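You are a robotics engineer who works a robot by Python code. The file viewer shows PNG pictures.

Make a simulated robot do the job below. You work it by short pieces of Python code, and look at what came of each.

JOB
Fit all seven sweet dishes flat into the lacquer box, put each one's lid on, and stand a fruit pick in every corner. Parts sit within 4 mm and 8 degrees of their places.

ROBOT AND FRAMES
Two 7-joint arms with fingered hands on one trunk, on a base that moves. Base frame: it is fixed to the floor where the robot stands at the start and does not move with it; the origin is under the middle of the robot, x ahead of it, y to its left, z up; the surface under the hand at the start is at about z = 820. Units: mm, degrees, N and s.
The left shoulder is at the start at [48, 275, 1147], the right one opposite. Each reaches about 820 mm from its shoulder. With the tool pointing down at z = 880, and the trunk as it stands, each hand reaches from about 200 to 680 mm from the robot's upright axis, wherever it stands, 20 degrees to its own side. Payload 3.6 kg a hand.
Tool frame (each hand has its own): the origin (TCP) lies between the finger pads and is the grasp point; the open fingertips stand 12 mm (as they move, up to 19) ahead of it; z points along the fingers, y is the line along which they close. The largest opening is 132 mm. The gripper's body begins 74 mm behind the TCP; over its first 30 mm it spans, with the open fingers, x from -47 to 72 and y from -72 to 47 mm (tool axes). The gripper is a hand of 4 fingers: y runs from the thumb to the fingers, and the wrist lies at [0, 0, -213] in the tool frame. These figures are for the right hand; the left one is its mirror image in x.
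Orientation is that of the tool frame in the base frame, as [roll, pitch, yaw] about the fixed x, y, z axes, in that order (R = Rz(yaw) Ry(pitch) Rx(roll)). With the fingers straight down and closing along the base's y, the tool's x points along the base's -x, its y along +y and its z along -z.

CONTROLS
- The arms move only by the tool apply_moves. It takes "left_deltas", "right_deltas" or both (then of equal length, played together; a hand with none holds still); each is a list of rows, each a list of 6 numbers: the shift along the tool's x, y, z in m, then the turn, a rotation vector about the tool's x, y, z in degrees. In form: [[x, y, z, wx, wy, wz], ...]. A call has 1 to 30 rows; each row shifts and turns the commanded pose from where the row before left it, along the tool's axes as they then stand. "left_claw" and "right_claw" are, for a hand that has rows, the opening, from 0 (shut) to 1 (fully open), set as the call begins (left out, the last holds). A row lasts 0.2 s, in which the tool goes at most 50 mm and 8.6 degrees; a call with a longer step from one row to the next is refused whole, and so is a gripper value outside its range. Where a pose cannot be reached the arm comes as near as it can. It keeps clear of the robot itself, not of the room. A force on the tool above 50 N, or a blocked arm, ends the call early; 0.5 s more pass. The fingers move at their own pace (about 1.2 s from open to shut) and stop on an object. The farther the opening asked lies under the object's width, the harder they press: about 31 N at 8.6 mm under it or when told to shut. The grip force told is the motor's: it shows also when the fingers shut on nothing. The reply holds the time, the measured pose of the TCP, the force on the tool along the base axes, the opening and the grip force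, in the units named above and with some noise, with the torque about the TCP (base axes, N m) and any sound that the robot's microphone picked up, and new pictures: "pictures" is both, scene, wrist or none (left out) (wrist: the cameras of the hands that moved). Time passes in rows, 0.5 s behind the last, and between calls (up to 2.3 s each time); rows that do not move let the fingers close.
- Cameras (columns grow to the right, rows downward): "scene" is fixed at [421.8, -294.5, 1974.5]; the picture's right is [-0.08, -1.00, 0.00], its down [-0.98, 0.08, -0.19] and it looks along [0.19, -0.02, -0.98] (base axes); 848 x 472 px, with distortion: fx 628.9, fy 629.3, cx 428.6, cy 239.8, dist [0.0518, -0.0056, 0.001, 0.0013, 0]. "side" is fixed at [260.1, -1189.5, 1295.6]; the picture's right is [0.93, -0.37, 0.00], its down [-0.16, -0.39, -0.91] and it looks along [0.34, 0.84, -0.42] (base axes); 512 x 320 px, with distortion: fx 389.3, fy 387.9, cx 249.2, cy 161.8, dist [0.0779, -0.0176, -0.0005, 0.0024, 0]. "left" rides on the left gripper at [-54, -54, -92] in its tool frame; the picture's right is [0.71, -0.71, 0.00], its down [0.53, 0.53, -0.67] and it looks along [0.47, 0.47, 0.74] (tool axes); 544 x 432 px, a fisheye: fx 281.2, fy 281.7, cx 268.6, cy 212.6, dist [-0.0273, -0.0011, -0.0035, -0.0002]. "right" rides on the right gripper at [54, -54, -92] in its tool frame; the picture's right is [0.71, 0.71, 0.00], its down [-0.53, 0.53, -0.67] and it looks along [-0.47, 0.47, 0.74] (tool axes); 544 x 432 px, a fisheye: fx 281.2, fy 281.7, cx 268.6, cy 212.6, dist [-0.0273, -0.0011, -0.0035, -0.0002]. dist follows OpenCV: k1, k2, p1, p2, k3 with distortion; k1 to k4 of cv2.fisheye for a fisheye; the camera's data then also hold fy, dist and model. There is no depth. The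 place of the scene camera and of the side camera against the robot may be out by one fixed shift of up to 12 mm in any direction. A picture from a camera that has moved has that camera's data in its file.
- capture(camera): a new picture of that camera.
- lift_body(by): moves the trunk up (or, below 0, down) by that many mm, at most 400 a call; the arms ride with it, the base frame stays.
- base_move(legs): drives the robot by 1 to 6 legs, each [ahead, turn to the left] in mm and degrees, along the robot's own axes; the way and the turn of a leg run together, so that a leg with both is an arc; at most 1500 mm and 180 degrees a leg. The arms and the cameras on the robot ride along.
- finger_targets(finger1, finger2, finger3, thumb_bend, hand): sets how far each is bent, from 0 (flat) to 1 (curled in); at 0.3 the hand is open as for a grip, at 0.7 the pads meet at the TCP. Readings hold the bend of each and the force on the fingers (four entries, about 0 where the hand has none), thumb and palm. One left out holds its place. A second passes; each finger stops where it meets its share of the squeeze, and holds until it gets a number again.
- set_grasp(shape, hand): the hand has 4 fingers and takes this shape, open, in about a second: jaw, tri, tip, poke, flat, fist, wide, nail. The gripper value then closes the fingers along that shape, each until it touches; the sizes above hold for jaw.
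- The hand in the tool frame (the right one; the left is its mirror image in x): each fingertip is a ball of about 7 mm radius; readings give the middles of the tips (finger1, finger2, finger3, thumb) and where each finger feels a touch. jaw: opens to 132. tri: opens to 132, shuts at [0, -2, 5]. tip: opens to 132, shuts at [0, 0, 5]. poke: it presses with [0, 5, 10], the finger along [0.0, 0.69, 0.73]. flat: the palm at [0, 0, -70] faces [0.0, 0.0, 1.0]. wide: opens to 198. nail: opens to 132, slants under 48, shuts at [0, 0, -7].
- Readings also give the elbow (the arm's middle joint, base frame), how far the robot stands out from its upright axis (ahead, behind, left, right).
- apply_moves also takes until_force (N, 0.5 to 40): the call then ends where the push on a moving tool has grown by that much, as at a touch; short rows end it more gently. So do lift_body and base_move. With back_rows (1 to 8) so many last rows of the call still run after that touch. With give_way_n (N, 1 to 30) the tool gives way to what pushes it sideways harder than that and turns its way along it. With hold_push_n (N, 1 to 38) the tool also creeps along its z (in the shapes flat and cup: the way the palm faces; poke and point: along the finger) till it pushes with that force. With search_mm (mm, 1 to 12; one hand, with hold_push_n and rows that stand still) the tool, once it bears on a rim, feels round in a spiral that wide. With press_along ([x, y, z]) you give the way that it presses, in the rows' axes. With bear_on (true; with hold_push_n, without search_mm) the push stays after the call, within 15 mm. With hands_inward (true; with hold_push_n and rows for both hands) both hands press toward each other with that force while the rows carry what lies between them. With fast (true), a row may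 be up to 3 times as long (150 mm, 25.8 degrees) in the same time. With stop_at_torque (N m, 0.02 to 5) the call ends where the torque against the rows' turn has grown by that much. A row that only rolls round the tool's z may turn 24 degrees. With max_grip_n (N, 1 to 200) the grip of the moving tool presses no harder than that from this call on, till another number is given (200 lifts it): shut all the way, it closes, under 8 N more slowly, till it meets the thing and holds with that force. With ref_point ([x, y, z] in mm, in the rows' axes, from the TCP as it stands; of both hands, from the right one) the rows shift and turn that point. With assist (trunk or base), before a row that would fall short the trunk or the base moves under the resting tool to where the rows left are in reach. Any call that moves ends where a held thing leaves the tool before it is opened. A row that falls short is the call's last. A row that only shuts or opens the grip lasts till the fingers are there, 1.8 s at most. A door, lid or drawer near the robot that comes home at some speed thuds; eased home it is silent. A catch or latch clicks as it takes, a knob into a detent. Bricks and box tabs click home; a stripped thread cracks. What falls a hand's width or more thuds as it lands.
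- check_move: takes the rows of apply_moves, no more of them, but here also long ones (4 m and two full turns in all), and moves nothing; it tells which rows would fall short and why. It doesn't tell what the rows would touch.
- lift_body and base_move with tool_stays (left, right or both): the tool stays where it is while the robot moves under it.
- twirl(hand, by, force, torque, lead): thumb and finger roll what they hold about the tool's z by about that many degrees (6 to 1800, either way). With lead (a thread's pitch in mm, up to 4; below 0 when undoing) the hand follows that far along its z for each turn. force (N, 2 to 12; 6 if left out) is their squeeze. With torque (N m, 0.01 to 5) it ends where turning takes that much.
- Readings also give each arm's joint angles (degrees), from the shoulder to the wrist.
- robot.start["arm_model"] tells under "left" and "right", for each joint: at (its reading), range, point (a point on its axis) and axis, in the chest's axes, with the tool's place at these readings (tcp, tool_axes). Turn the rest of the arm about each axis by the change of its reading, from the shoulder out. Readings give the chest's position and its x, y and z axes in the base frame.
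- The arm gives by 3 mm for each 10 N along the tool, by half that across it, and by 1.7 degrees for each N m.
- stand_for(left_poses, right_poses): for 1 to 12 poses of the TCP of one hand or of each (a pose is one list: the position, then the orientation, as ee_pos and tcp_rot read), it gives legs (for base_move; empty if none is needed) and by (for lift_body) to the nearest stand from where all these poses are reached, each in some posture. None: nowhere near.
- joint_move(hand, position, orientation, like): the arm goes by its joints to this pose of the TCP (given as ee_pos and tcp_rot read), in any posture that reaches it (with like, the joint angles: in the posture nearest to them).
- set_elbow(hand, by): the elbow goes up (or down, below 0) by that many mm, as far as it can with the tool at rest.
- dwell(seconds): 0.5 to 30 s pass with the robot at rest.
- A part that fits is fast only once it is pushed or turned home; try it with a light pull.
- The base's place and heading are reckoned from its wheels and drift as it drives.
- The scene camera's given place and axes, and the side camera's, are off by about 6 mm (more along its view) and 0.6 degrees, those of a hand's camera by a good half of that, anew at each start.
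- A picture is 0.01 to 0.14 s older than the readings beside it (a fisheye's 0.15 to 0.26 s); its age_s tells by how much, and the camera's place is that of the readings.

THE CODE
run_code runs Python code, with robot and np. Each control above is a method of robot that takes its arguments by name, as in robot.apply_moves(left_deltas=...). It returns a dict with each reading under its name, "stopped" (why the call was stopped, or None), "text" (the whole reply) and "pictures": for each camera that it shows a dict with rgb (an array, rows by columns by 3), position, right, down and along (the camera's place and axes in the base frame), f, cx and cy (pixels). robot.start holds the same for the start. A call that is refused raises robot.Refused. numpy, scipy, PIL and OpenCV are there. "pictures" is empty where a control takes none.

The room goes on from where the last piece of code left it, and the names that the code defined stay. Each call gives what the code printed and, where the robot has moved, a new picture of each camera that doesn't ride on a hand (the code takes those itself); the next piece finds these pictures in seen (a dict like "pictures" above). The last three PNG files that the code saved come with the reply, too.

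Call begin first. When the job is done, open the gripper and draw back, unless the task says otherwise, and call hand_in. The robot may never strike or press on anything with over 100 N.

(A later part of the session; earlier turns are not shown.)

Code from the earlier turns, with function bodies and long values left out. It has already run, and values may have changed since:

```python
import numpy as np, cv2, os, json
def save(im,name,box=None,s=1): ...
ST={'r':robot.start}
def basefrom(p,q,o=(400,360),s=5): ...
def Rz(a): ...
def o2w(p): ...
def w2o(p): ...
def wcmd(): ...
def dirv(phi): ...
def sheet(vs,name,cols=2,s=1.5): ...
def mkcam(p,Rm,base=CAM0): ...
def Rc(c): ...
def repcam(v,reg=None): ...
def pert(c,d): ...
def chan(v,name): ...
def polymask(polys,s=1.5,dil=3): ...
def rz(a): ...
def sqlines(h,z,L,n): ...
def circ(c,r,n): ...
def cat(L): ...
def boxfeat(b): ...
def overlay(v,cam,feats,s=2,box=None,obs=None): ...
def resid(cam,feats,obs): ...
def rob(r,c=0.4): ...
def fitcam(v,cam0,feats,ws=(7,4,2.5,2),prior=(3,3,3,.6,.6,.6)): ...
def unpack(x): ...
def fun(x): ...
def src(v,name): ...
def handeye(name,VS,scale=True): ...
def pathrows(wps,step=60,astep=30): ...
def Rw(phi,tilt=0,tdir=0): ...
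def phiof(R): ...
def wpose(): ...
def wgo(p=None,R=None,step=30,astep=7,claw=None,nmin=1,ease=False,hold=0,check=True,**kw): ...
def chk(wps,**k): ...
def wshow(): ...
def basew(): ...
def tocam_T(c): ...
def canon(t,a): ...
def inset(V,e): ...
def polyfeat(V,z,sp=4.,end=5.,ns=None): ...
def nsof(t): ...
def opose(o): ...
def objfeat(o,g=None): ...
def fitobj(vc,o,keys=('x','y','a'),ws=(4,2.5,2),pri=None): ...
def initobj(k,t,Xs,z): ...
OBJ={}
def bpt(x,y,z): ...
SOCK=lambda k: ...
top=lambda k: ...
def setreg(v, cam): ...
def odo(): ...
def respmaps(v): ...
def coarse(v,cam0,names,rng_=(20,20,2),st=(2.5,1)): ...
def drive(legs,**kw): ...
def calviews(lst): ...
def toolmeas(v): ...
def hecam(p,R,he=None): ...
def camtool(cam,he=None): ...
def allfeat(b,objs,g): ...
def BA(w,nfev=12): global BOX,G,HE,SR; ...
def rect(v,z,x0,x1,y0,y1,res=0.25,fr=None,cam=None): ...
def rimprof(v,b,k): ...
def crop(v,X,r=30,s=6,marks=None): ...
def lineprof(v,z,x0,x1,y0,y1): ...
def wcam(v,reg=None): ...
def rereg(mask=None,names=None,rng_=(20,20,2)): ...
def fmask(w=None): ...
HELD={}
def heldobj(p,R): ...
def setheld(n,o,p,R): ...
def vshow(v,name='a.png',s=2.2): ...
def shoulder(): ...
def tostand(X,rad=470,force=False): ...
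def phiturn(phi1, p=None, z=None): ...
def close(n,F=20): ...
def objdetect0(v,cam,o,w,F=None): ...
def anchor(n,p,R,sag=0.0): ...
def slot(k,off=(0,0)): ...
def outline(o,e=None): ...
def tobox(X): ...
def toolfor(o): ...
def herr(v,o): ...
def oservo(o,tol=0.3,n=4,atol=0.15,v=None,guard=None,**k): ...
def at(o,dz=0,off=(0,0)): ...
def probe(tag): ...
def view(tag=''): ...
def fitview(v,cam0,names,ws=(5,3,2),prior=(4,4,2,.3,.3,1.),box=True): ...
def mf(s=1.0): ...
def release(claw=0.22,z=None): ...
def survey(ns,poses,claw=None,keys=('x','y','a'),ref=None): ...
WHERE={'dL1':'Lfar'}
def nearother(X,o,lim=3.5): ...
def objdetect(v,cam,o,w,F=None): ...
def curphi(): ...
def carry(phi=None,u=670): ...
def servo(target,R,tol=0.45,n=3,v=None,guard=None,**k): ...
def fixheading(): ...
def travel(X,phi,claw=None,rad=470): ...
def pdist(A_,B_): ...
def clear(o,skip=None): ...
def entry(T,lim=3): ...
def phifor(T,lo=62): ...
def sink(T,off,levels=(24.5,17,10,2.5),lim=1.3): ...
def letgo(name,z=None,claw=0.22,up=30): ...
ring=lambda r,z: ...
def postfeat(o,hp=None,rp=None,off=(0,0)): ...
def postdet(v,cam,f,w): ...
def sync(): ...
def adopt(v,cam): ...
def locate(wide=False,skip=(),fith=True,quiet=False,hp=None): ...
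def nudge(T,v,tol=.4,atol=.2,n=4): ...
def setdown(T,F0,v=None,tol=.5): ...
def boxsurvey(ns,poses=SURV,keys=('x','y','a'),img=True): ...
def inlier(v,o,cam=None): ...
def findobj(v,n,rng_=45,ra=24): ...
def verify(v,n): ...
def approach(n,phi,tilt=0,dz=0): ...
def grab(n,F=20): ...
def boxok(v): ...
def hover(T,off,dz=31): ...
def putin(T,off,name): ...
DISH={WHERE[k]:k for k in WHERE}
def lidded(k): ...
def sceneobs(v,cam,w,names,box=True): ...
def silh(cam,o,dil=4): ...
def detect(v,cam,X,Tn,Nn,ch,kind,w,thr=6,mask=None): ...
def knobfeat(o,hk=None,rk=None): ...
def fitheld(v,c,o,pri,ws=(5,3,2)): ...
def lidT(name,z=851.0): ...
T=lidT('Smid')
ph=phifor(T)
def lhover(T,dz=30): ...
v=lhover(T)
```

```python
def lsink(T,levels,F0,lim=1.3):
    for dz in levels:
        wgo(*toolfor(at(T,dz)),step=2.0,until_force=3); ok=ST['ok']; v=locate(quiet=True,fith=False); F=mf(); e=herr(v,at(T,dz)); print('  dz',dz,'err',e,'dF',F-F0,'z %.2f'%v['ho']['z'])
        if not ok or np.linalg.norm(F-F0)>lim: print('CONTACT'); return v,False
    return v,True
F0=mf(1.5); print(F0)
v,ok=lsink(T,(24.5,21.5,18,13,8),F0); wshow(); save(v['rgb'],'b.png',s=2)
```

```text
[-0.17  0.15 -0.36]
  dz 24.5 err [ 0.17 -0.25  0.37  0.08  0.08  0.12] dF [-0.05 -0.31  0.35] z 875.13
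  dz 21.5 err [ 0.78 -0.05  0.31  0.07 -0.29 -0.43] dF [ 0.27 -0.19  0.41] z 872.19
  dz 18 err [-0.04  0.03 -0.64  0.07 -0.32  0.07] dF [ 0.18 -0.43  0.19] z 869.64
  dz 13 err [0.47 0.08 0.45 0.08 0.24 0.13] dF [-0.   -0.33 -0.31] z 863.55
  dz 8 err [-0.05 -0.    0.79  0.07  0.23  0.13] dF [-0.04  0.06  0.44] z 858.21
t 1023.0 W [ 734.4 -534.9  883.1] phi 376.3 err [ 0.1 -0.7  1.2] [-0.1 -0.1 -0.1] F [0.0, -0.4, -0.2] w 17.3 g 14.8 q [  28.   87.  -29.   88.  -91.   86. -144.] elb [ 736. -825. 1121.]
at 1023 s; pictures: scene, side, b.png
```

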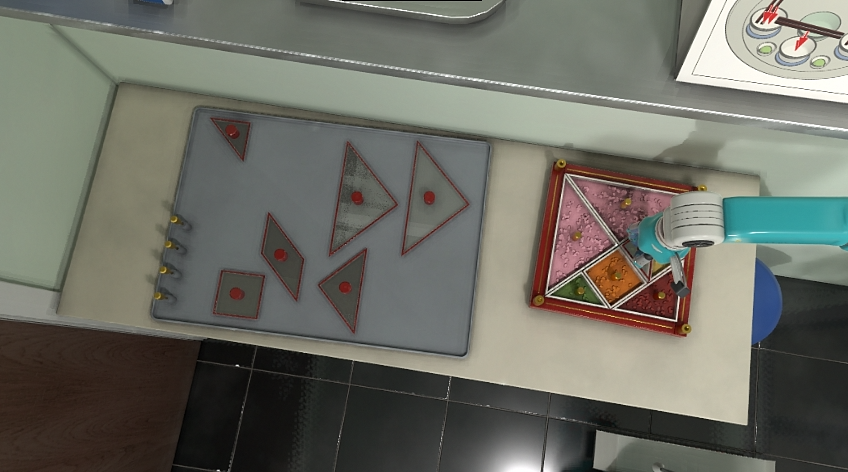

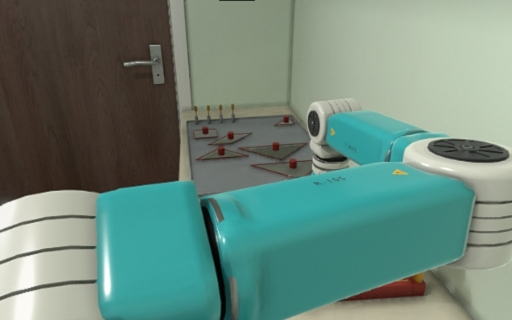

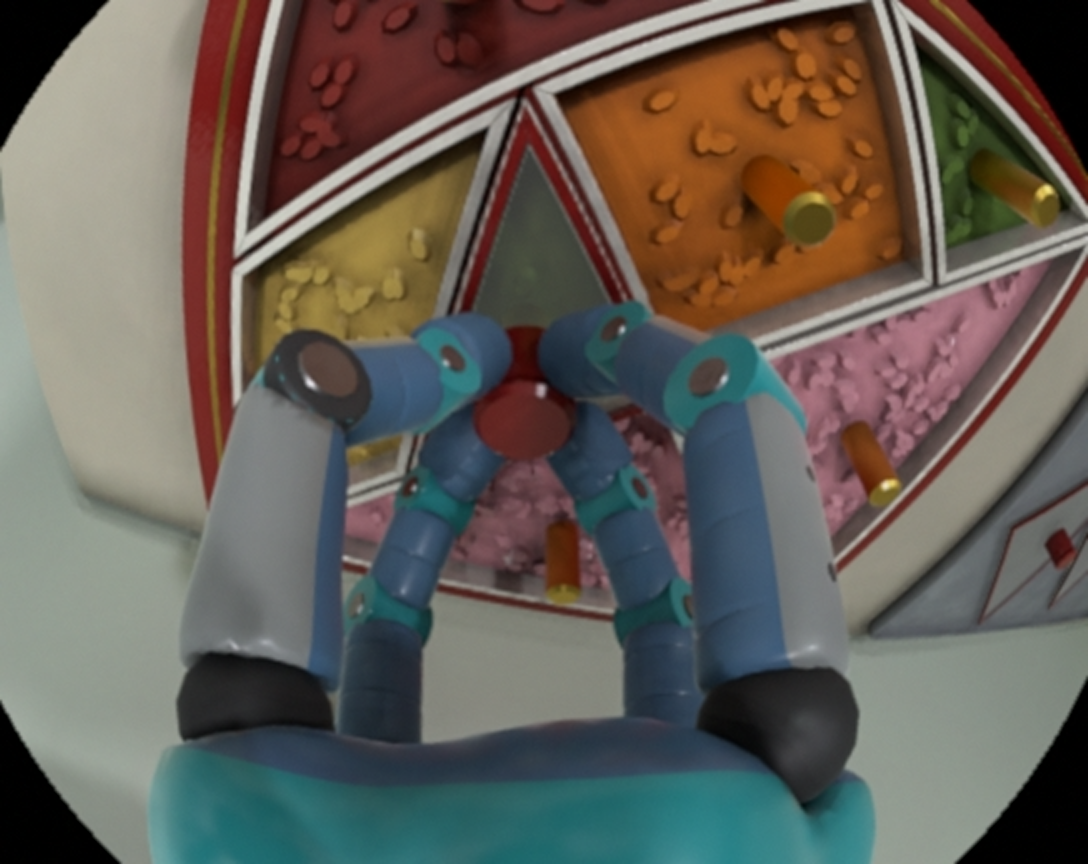

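```python
F0=mf(1.5); print(F0)
v,ok=lsink(T,(5.5,4.2,3,2,1,0,-1,-2),F0,lim=1.6); wshow(); save(v['rgb'],'b.png',s=2); print(ST['r']['text'])
```

```text
[ 0.24 -0.02 -0.26]
  dz 5.5 err [-0.43 -0.13  0.22 -0.43 -0.23  0.03] dF [-0.28  0.27  0.07] z 856.28
  dz 4.2 err [ 0.25  0.4  -0.24  0.08 -0.2   0.06] dF [0.01 0.34 0.37] z 855.44
  dz 3 err [ 0.23 -0.15 -0.6   0.07 -0.2   0.06] dF [-0.02 -0.33  0.3 ] z 854.60
  dz 2 err [ 0.13  0.2  -0.35  0.04  0.13 -0.21] dF [-0.03 -0.61  1.76] z 853.35
CONTACT
t 1033.5 W [ 734.9 -534.2  876.7] phi 376.3 err [0.6 0.1 0.3] [-0.2 -0.   0. ] F [0.3, -1.4, 0.3] w 17.5 g 15.2 q [  28.   87.  -29.   88.  -91.   85. -144.] elb [ 740. -823. 1117.]
time: 1033.5
left_ee_pos: [-245.2, -602.9, 997.4]
left_tcp_rot: [179.7, -0.2, -100.2]
left_contact_force: [0.5, 0.0, 0.0]
left_mean force: [-0.17, -0.15, 0.05]
left_ft_torque: [-0.01, -0.05, -0.01]
left_grip_width: 13.8
left_grip_force: 0.1
left_shape: jaw
left_bend: [0.66, 0.66, 0.66, 0.66]
left_finger forces: [0.0, 0.0, 0.0, 0.0, 0.1, 0.0]
left_fingertips: [[-13.2, -0.5, 4.9], [0.4, 12.5, 5.5], [12.9, -0.4, 4.3], [-0.1, -12.9, 5.2]]
left_joint angles: [59.8, 77.4, -35.9, 136.7, -76.7, 102.4, -16.4]
left_elbow: [-519.5, -663.2, 1144.9]
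right_ee_pos: [628.0, -663.2, 876.7]
right_tcp_rot: [-179.8, 0.2, 141.3]
right_contact_force: [0.3, -1.4, 0.3]
right_mean force: [0.09, -0.66, 1.5]
right_ft_torque: [0.02, 0.04, 0.05]
right_grip_width: 17.5
right_grip_force: 15.2
right_shape: jaw
right_bend: [0.66, 0.66, 0.66, 0.65]
right_finger forces: [12.9, 14.5, 13.9, 0.0, 14.3, 0.0]
right_fingertips: [[13.8, 0.1, 3.9], [-0.2, 13.6, 4.6], [-14.5, -1.0, 4.2], [-0.9, -13.7, 4.7]]
right_touch: [[10.2, 0.9, 4.2], [1.5, 9.3, 4.4], [-10.0, -1.2, 3.3], [-1.4, -9.3, 5.4]]
right_joint angles: [27.5, 86.8, -29.0, 87.5, -91.1, 85.2, -144.5]
right_elbow: [582.5, -948.5, 1117.2]
trunk travel left (down, up): [-402.0, 274.0]
robot x, y, heading: [-12.6, -959.9, 79.8]
stands out: [452.0, 260.0, 615.0, 649.0]
chest position: [-11.5, -951.4, 1124.1]
chest axes: [[0.1742, 0.984, -0.0377], [-0.9847, 0.1743, 0.0], [0.0065, 0.0371, 0.9993]]
at 1034 s; pictures: scene, side, b.png
```

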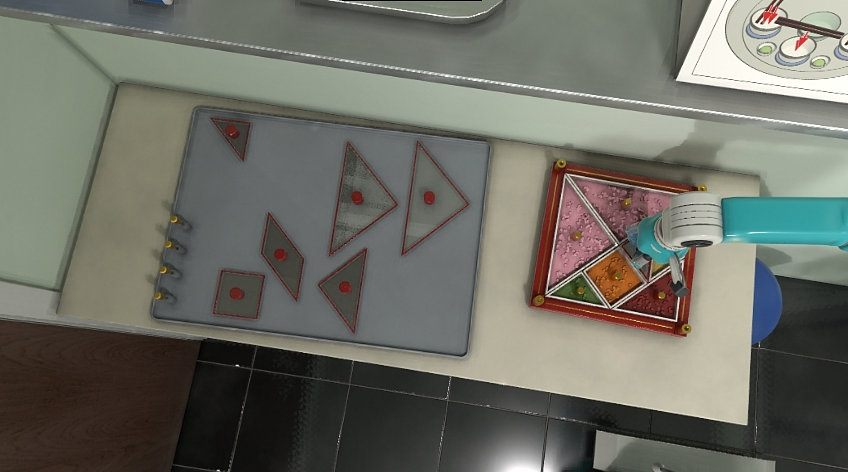

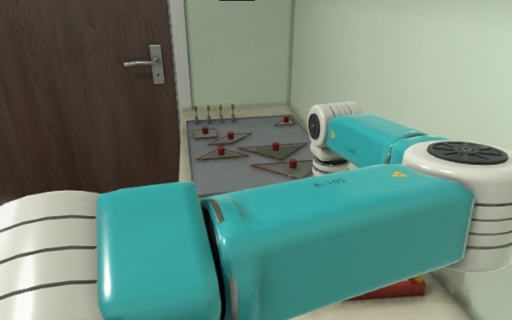

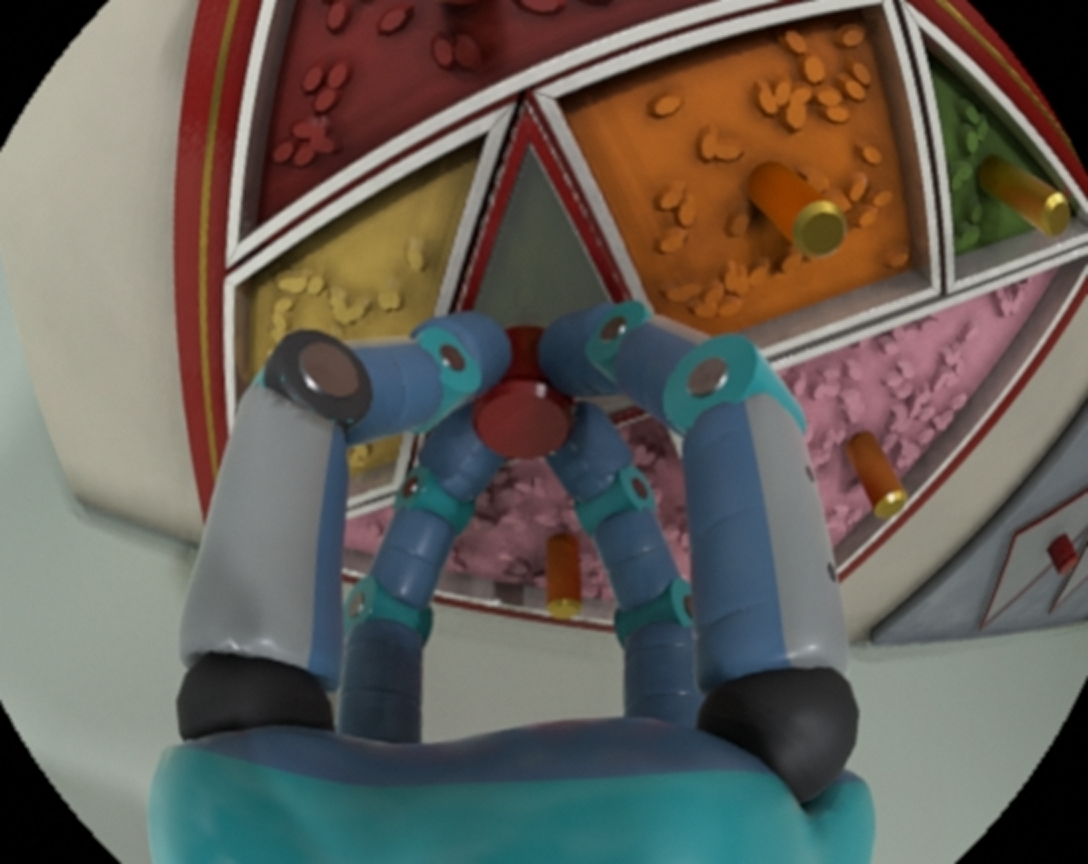

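```python
def lpress(F0,Fmax=8,step=0.7,n=10):
    for i in range(n):
        p,R=wcmd(); wgo(p+[0,0,-step],hold=1); F=mf(); v=locate(quiet=True,fith=False); r=ST['r']
        print('  cmd z %.2f TCP %s held z %.2f dF %s tq %s'%(wcmd()[0][2],v['tool'][0],v['ho']['z'],F-F0,r['right_ft_torque']),ST['extra'])
        if F[2]-F0[2]>Fmax or np.linalg.norm((F-F0)[:2])>4: break
    return v
c0=crop(v,[T['x'],T['y'],856],r=110,s=4)
v=lpress(F0,Fmax=6); c1=crop(v,[T['x'],T['y'],856],r=110,s=4); save(np.hstack([c0,c1]),'b.png')
```

```text
cmd z 875.21 TCP [ 734.46 -534.79  874.63] held z 851.40 dF [-0.01 -0.51  0.99] tq [0.02, -0.05, -0.01] []
  cmd z 874.64 TCP [ 734.45 -534.75  874.8 ] held z 851.56 dF [-0.23  0.13 -0.02] tq [0.0, -0.01, -0.01] []
  cmd z 874.11 TCP [ 734.48 -534.17  874.3 ] held z 851.07 dF [-0.35 -0.12  0.89] tq [-0.01, -0.01, 0.0] []
  cmd z 873.78 TCP [ 734.51 -534.46  874.24] held z 851.01 dF [-0.25  0.54  1.94] tq [0.01, 0.02, -0.01] []
  cmd z 873.53 TCP [ 734.53 -534.51  874.08] held z 850.85 dF [-0.4   0.72  3.69] tq [0.02, 0.03, -0.04] []
  cmd z 873.32 TCP [ 734.54 -534.23  873.93] held z 850.69 dF [-0.46 -0.73  5.52] tq [-0.02, -0.02, 0.0] []
  cmd z 873.20 TCP [ 734.54 -534.23  873.91] held z 850.67 dF [-0.39 -0.84  5.63] tq [0.01, 0.02, 0.01] []
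  cmd z 873.06 TCP [ 734.53 -534.33  873.74] held z 850.51 dF [-0.14 -0.08  6.9 ] tq [-0.01, 0.0, -0.01] []
at 1053 s; pictures: scene, side, b.png
```

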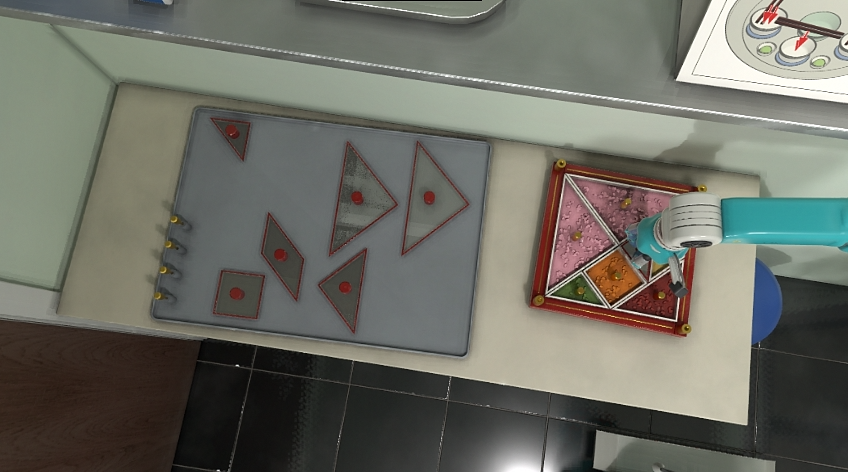

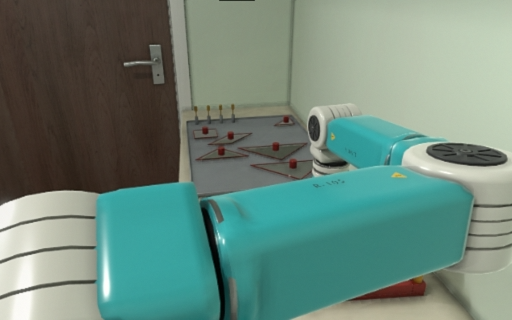

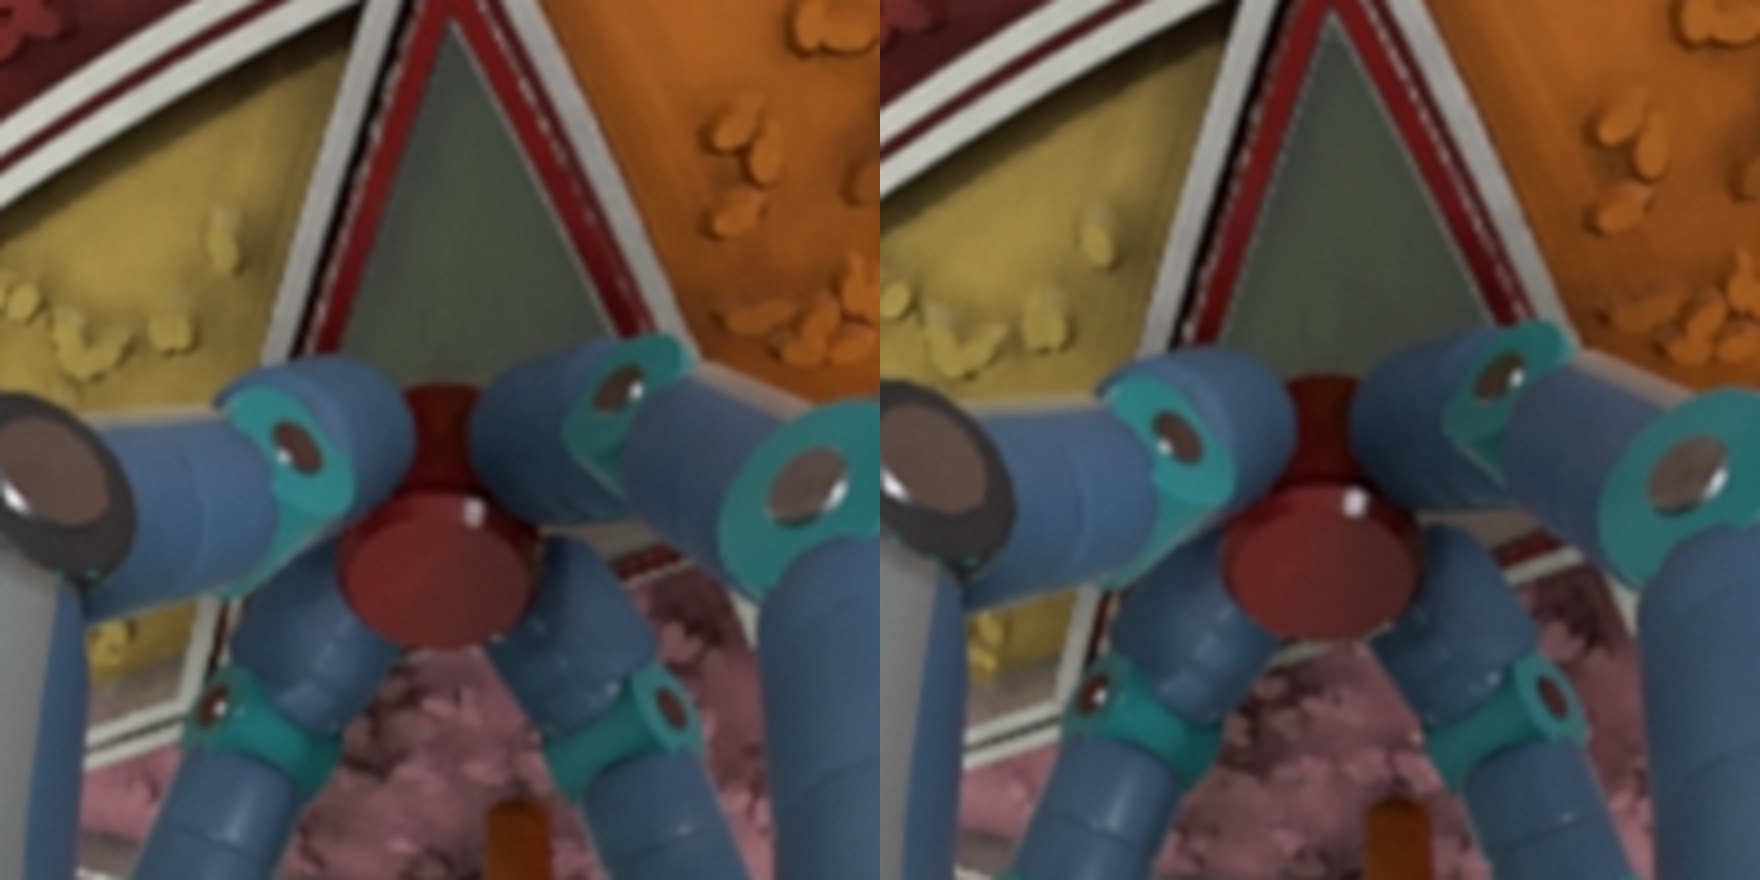

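```python
v=lpress(F0,Fmax=10.5,step=0.9,n=5)
def unload(F0,n=6):
    for i in range(n):
        F=mf(0.6); d=F-F0
        if d[2]<2.0: break
        p,R=wcmd(); wgo(p+[0,0,min(2.5,0.3*(d[2]-1.0))],hold=1)
    print('  unloaded',d)
unload(F0)
v=locate(fith=False)
n=letgo('Smid',z=851.3,claw=0.28); print(OBJ[n])
wgo(claw=1.0,hold=6); v=locate(); vshow(v,'a.png'); save(crop(v,[T['x'],T['y'],856],r=100,s=5),'b.png')
```

```text
cmd z 872.86 TCP [ 734.52 -534.33  873.71] held z 850.47 dF [-0.42 -0.29  7.01] tq [0.01, -0.02, -0.02] []
  cmd z 872.63 TCP [ 734.5  -534.36  873.46] held z 850.23 dF [-0.68 -0.2   8.27] tq [-0.04, -0.02, 0.0] []
  cmd z 872.42 TCP [ 734.51 -534.34  873.26] held z 850.03 dF [-0.55 -0.5  10.14] tq [-0.01, 0.0, 0.01] []
  cmd z 872.22 TCP [ 734.51 -534.3   873.08] held z 849.85 dF [-0.35 -0.69 11.99] tq [-0.03, 0.02, 0.02] []
  unloaded [-0.52 -0.06  0.37]
v312 TCP [ 734.53 -533.9   874.21] phi 376.30 lean [-0.05 -0.17] | d [-0.09 -0.49 -0.72 -0.03] n 389 med 0.20 sd [0.11 0.09 0.03]
{'k': 'l', 't': 'S', 'x': np.float64(735.2604223884846), 'y': np.float64(-533.9453822507311), 'a': np.float64(87.92958638490973), 'z': 851.3}
v313 TCP [ 734.33 -534.59  964.42] phi 376.28 lean [-0.01 -0.21] | d [ 0.04  0.99 -0.23 -0.01] n 561 med 0.16 sd [0.16 0.17 0.02]
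at 1079 s; pictures: scene, side, a.png, b.png
```

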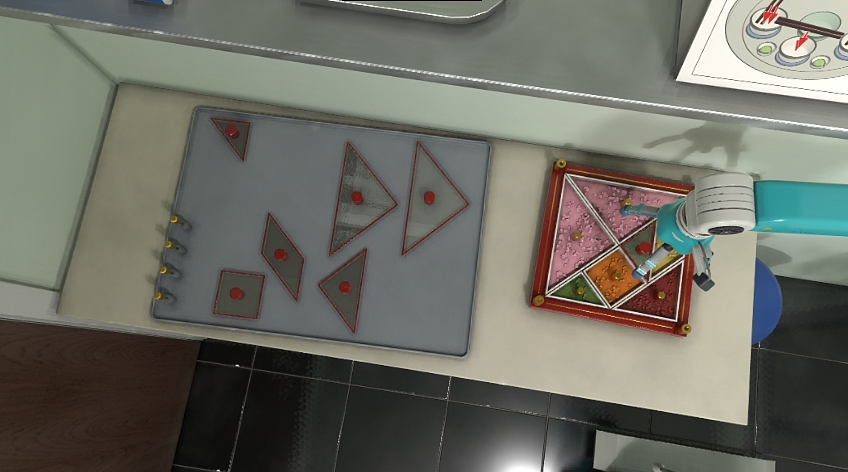

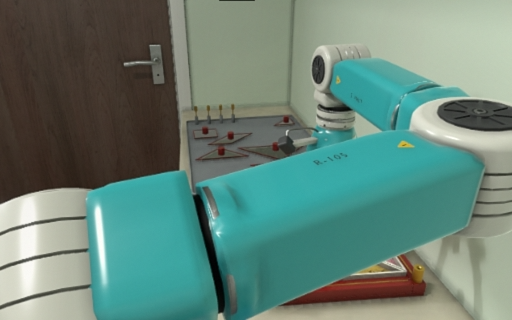

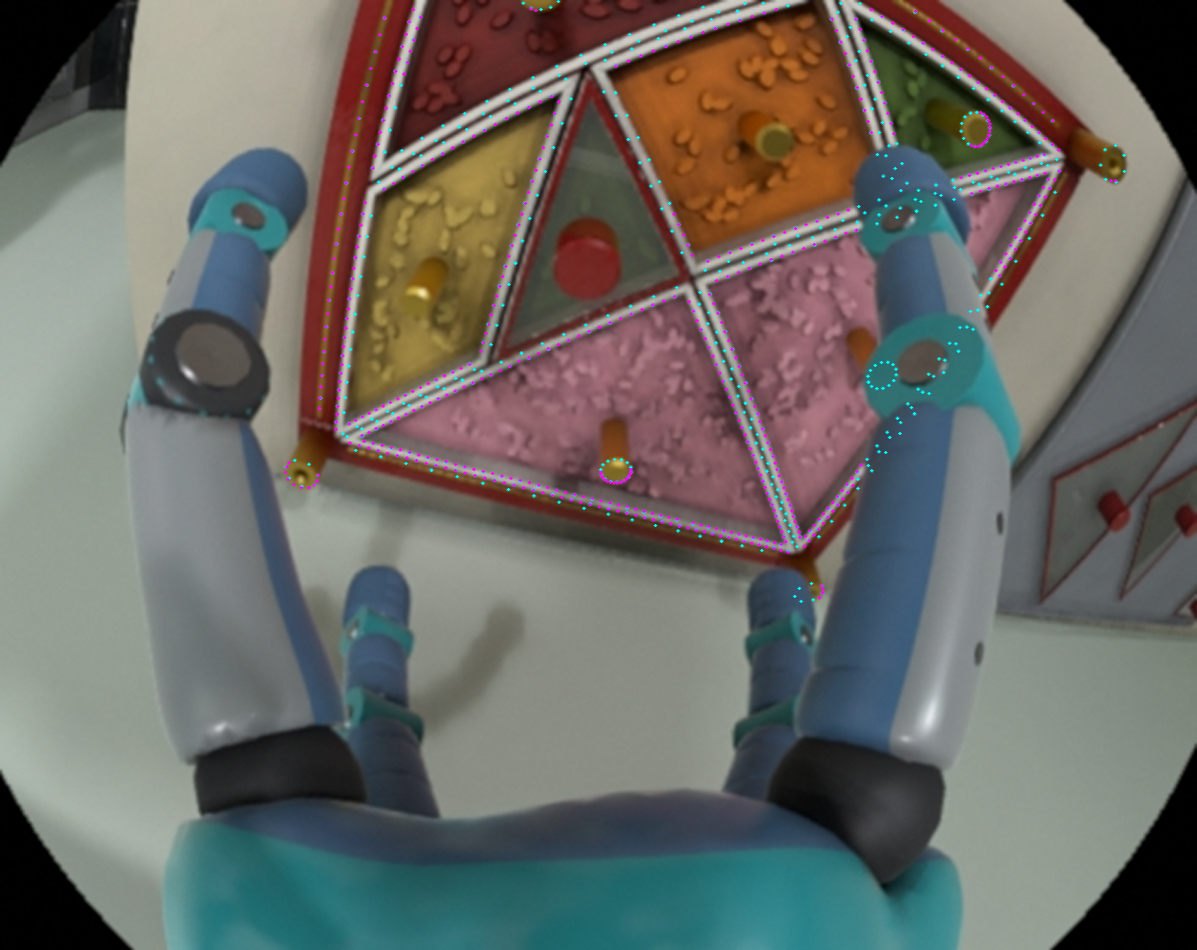

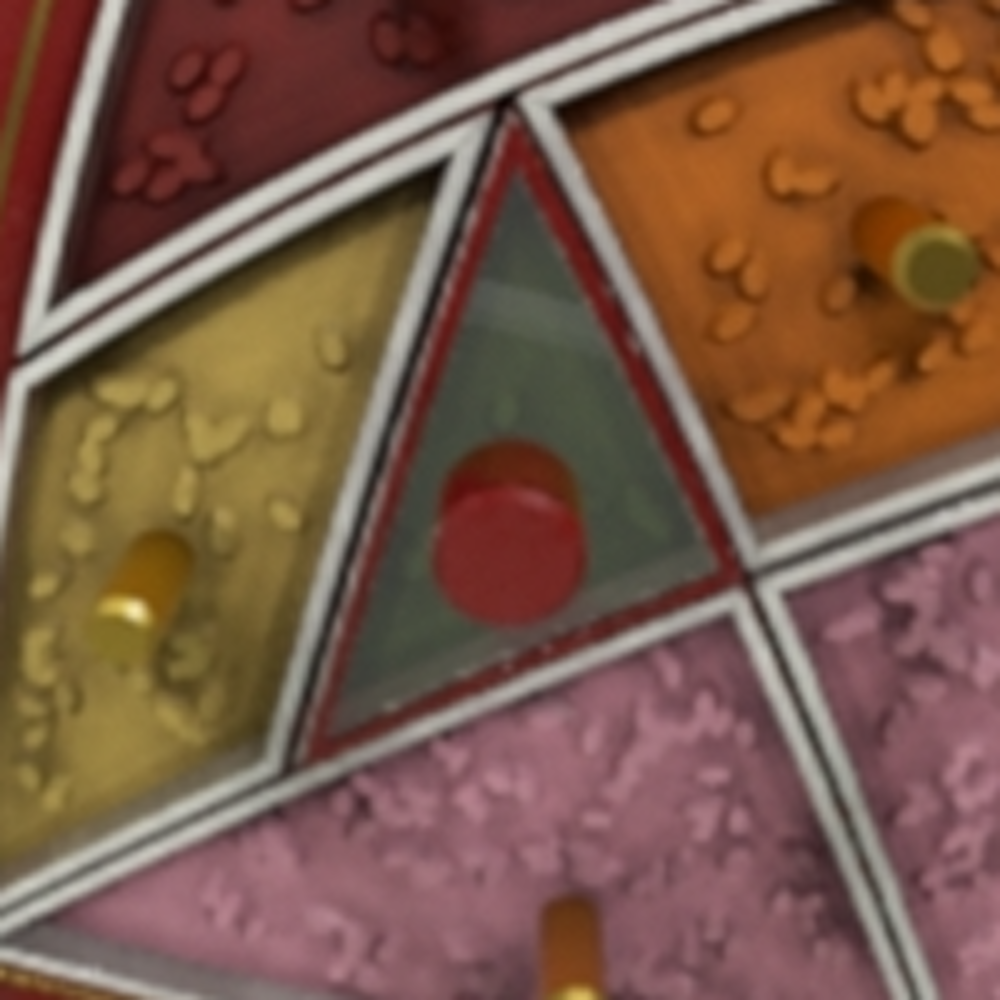

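```python
n='lQ'; phi=316.7
v=travel(top(n),phi,claw=0.28); print(verify(v,n))
v=approach(n,phi); wshow(); vshow(v,'a.png')
```

```text
v314 TCP [670.45 122.33 963.93] phi 316.66 lean [ 0.16 -0.29] | coarse [109.5  -0.5  -0.5   0.   19.5] d [ 0.03  0.61 -0.09 -0.02] n 331 med 0.11 sd [0.22 0.16 0.02]
base [ 156.25 -274.01   90.03]
(8, 8)
  servo v316 [-0.8   0.29 -0.53] [-0.02  0.11 -0.14] sd [0.15 0.14 0.05]
  servo v320 [ 0.2  -0.04  0.5 ] [ 0.08  0.19 -0.15] sd [0.13 0.12 0.05]
seen (49, 49) (49, 49) (33, 33) F [-0.06 -0.15 -0.18]
t 1101.4 W [545.4 170.1 850.2] phi 316.9 err [-0.2 -0.5  0.9] [-0.1 -0.1  0.1] F [-0.5, 0.1, -0.7] w 35.1 g 0.0 q [  43.   68.  -40.  102. -103.   92.  -55.] elb [ 698.  -77. 1060.]
at 1101 s; pictures: scene, side, a.png
```

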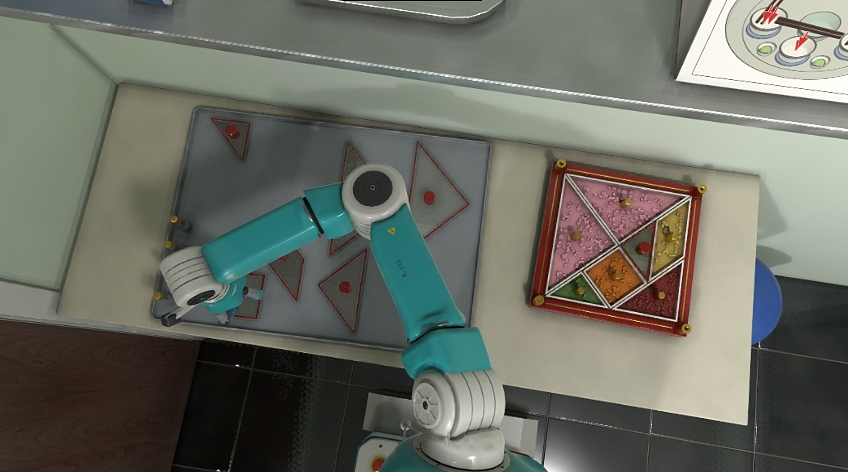

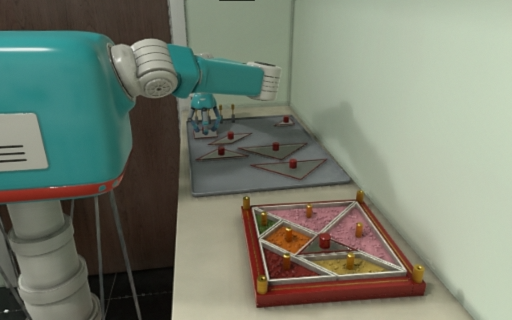

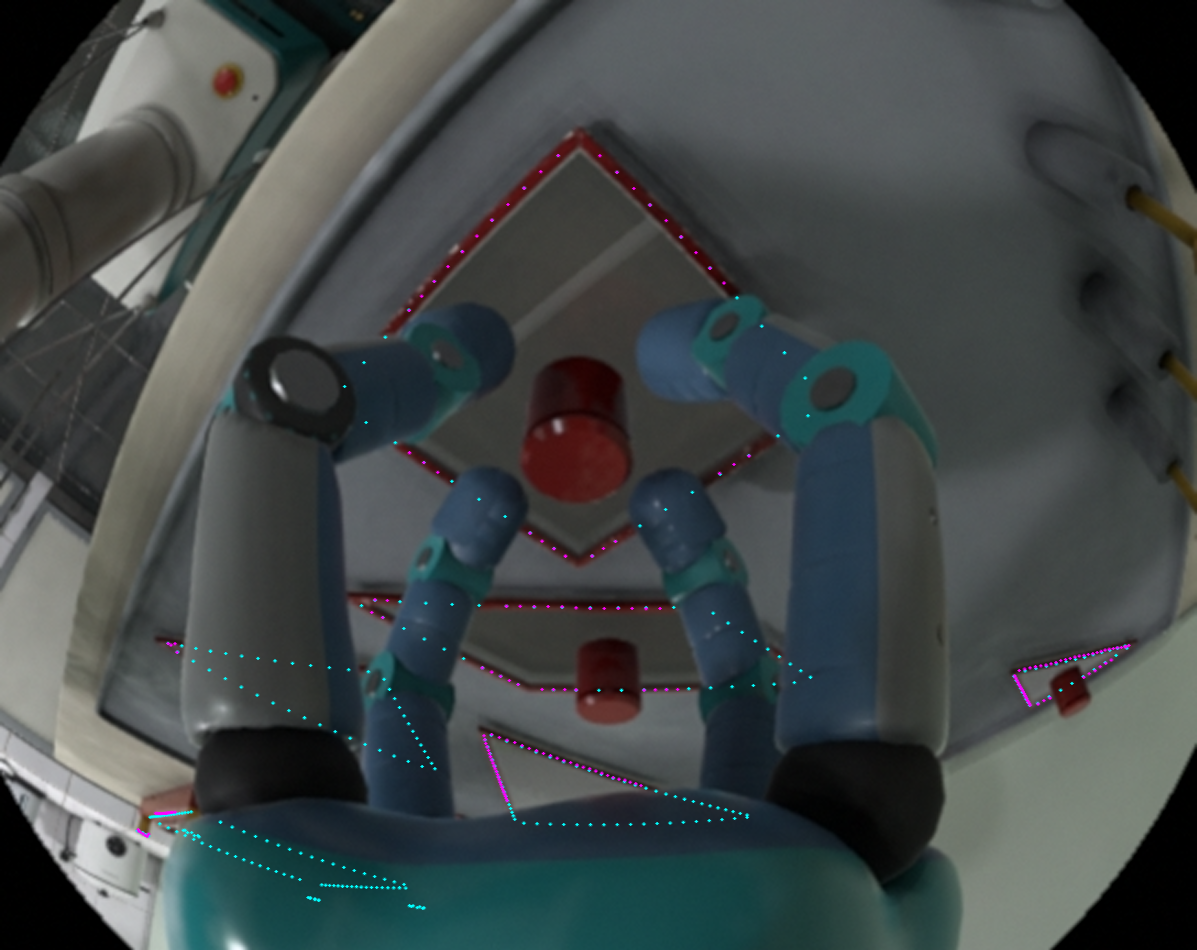

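```python
v=grab(n,15); vshow(v,'a.png')
def tolid(name,sym=360):
    T=lidT(name); h=heldobj(*wcmd()); T['a']=h['a']+((T['a']-h['a']+sym/2)%sym-sym/2); return T
carry(); v=locate(); v=locate()
T=tolid('Q',90); ph=phifor(T); print(T,ph)
carry(ph)
if tostand((T['x'],T['y'])): v=locate(wide=True,fith=False)
v=lhover(T); wshow(); vshow(v,'b.png')
```

```text
grip 13.9 14.6 [14.2, 15.3, 13.9, 0.0, 15.9, 0.0] F [0.07, -0.03, 0.01]
v321 TCP [545.65 171.16 849.51] phi 316.77 lean [ 0.18 -0.08] | d [ 0.06  0.67 -0.63 -0.07] n 150 med 0.36 sd [0.59 0.79 0.13]
    held [546.87 171.1  826.99   1.89   0.    -0.08] n 53 med 0.17 inhand [-0.09  1.17  4.52]
v322 TCP [546.53 170.5  863.86] phi 316.72 lean [ 0.18 -0.1 ] | d [ 0.35 -0.18 -0.44 -0.09] n 170 med 0.25 sd [0.51 0.64 0.1 ]
    held [547.73 170.42 841.24   1.81   0.02   0.01] n 53 med 0.21 inhand [-0.12  1.18  4.63]
F [-0.16 -0.09  0.12]
v323 TCP [669.36 124.36 964.93] phi 316.75 lean [ 0.18 -0.04] | d [-0.45 -0.29  0.56  0.09] n 276 med 0.11 sd [0.28 0.22 0.02]
    held [670.47 124.39 942.38   1.74   0.06  -0.04] n 53 med 0.21 inhand [-0.02  1.09  4.56]
v324 TCP [669.29 124.36 964.96] phi 316.75 lean [ 0.16 -0.02] | d [-0.01 -0.09  0.59  0.  ] n 277 med 0.11 sd [0.28 0.22 0.02]
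    held [670.4  124.4  942.42   1.74   0.07  -0.02] n 54 med 0.25 inhand [-0.01  1.09  4.55]
{'k': 'l', 't': 'Q', 'x': np.float64(677.8951257462987), 'y': np.float64(-492.91793922577006), 'a': np.float64(42.78058670804049), 'z': 851.0} 357.78693057604386
v325 TCP [ 668.86 -546.04  965.21] phi 357.62 lean [-0.06  0.06] | coarse [156.8   4.5   2.    0.   52.4] d [-1.2   0.7  -0.35  0.04] n 392 med 0.19 sd [0.19 0.22 0.03]
  v326 err [ 0.16 -0.18  0.06  0.17 -0.03 -0.16] sd [0.11 0.15 0.02] F [0.19, 0.25, -0.31]
('box 24/36', {'dL1': (21, 22), 'dL2': (44, 44), 'dM': (50, 79), 'dP': (12, 12), 'dS1': (0, 7), 'dS2': (42, 59), 'dQ': (20, 21), 'lSa': (7, 7)})
  v327 err [-0.04 -0.7   0.22 -0.12  0.05  0.09] sd [0.11 0.15 0.02] F [-0.03, 0.28, -0.14]
  v328 err [-0.14 -0.47  0.04 -0.13  0.03  0.09] sd [0.11 0.16 0.02] F [-0.75, 0.0, -0.57]
  v329 err [-0.08 -0.5   0.05 -0.14  0.03  0.09] sd [0.11 0.16 0.02] F [-0.59, -0.1, -0.56]
  v330 err [-0.45  0.76 -0.06 -0.13  0.06  0.08] sd [0.11 0.16 0.02] F [-0.26, 0.54, -0.13]
  v331 err [ 0.55  0.27  0.86 -0.13  0.04  0.08] sd [0.1  0.16 0.02] F [-0.08, -0.32, 0.04]
('box 26/36', {'dL1': (20, 22), 'dL2': (43, 43), 'dM': (50, 74), 'dP': (10, 10), 'dS1': (0, 7), 'dS2': (42, 59), 'dQ': (2, 2), 'lSa': (7, 8)})
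t 1133.2 W [ 675.9 -494.2  902.9] phi 357.9 err [-0.9 -0.4 -0.3] [-0.1 -0.   0. ] F [0.9, 0.5, 0.2] w 14.3 g 15.4 q [  42.   80.  -36.   87.  -94.   92. -118.] elb [ 720. -780. 1110.]
at 1133 s; pictures: scene, side, a.png, b.png
```

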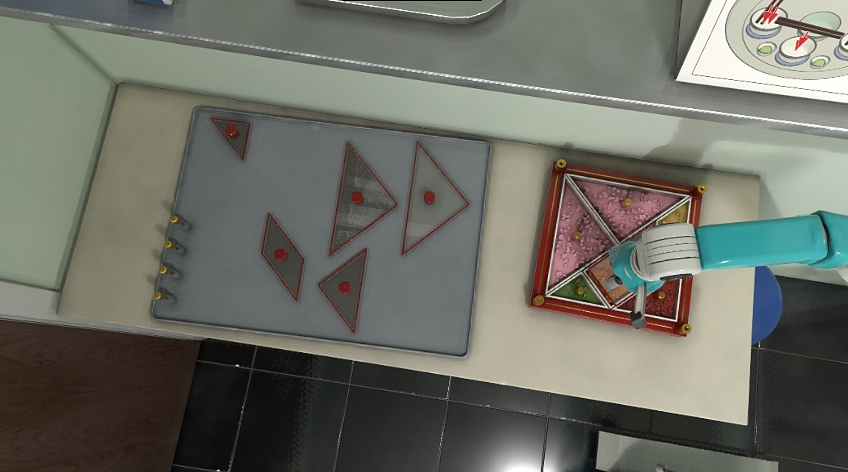

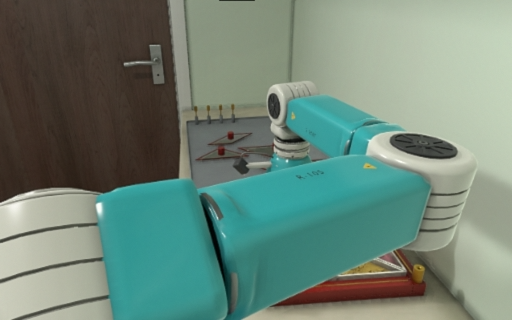

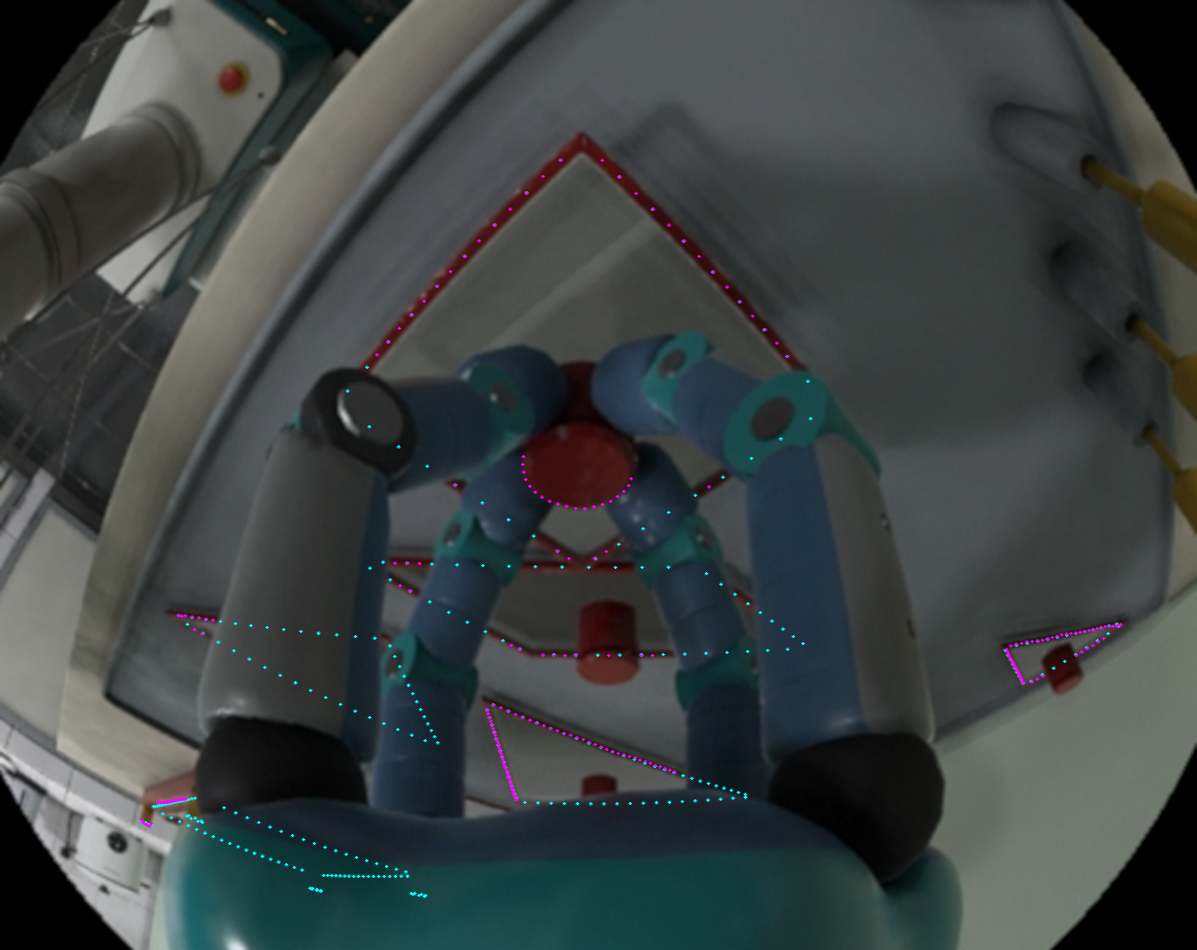

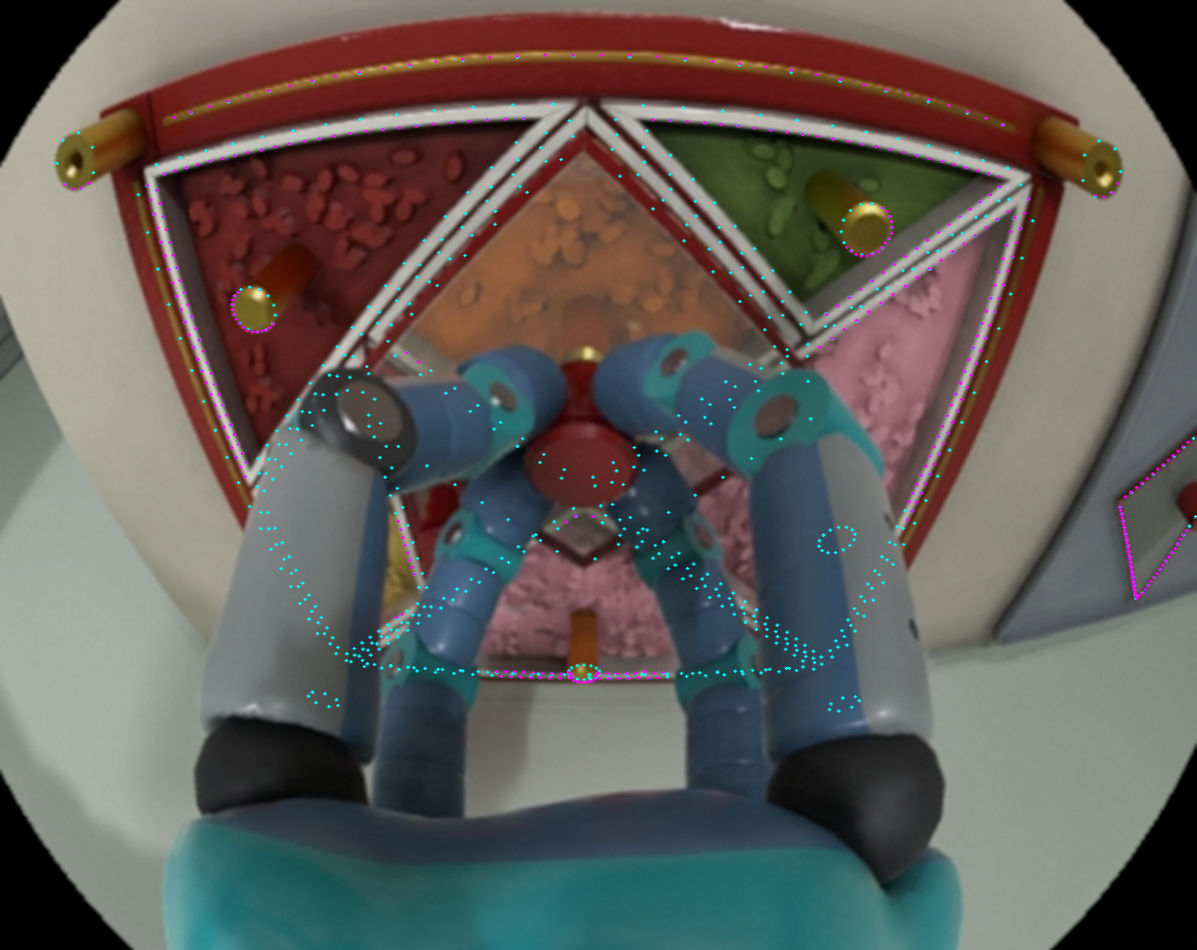

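```python
def lseat(T,F0,Fmax=10,n=16):
    # go down until it bears; report the height
    for i in range(n):
        v=locate(quiet=True,fith=False); F=mf(0.7); d=F-F0; z=v['ho']['z']; e=herr(v,T)
        print('  z %.2f err %s dF %s'%(z,e[[0,1,3,4,5]],d),ST['extra'] or '')
        if d[2]>Fmax-1 or np.linalg.norm(d[:2])>4: break
        if d[2]>5 and z>852.6: print('HIGH'); break
        p,R=wcmd()
        if d[2]<1.2 and z>851.8: wgo(*toolfor(at(T,z-T['z']-1.4)),hold=1)
        else: wgo(p+[0,0,-(1.0 if z>851.8 else min(1.8,0.3*(Fmax+1-d[2])))],hold=1)
    return v,(z<851.7 and d[2]>Fmax-1.5)
F0=mf(1.5)
v,ok=lsink(T,(24.5,21,15,8,5.2),F0)
if ok:
    v,ok=lseat(T,F0); print(ok)
wshow(); save(v['rgb'],'b.png',s=2)
```

```text
dz 24.5 err [ 0.02  0.09  0.37 -0.13  0.03  0.06] dF [-0.13 -0.05  0.47] z 875.13
  dz 21 err [-0.16 -0.52  0.12  0.4   0.08  0.11] dF [-0.42  0.04 -0.15] z 871.88
  dz 15 err [-0.1  -0.19 -0.39  0.1  -0.11  0.04] dF [-0.03  0.14  0.18] z 866.39
  dz 8 err [ 0.09  0.12 -0.22  0.09 -0.1   0.  ] dF [ 0.02 -0.04  0.25] z 859.22
  dz 5.2 err [ 0.77 -0.06  0.15  0.08 -0.1   0.02] dF [ 0.05 -0.09  0.06] z 856.05
  z 856.11 err [ 0.75 -0.07  0.09 -0.09  0.02] dF [ 0.14 -0.08  0.41] 
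  z 854.77 err [-0.48  0.23  0.09 -0.1   0.02] dF [-0.14  0.38  0.59] 
  z 853.55 err [ 0.02  0.21  0.09 -0.11  0.01] dF [-0.47  0.38  0.54] 
  z 852.16 err [-0.17  0.59  0.09 -0.08  0.01] dF [-0.58  0.12  0.45] 
  z 851.36 err [-0.15 -0.    0.09 -0.12  0.03] dF [0.08 0.47 2.34] 
  z 851.20 err [-0.17  0.11  0.09 -0.17  0.04] dF [-0.15  0.9   4.04] 
  z 850.99 err [-0.16  0.02  0.1  -0.26  0.04] dF [-0.47  0.86  7.05] 
  z 850.84 err [-0.16 -0.03  0.1  -0.32  0.07] dF [-0.02  0.03  8.95] 
  z 850.66 err [-0.05  0.03 -0.39 -0.03 -0.24] dF [ 0.31  0.48 10.87] 
True
t 1166.3 W [ 677.1 -493.3  873.1] phi 358.2 err [-0.2  0.5  0.4] [-0.1  0.2  0.3] F [1.8, -0.4, 10.3] w 14.6 g 14.9 q [  40.   78.  -37.   86.  -96.   89. -119.] elb [ 717. -784. 1099.]
at 1166 s; pictures: scene, side, b.png
```

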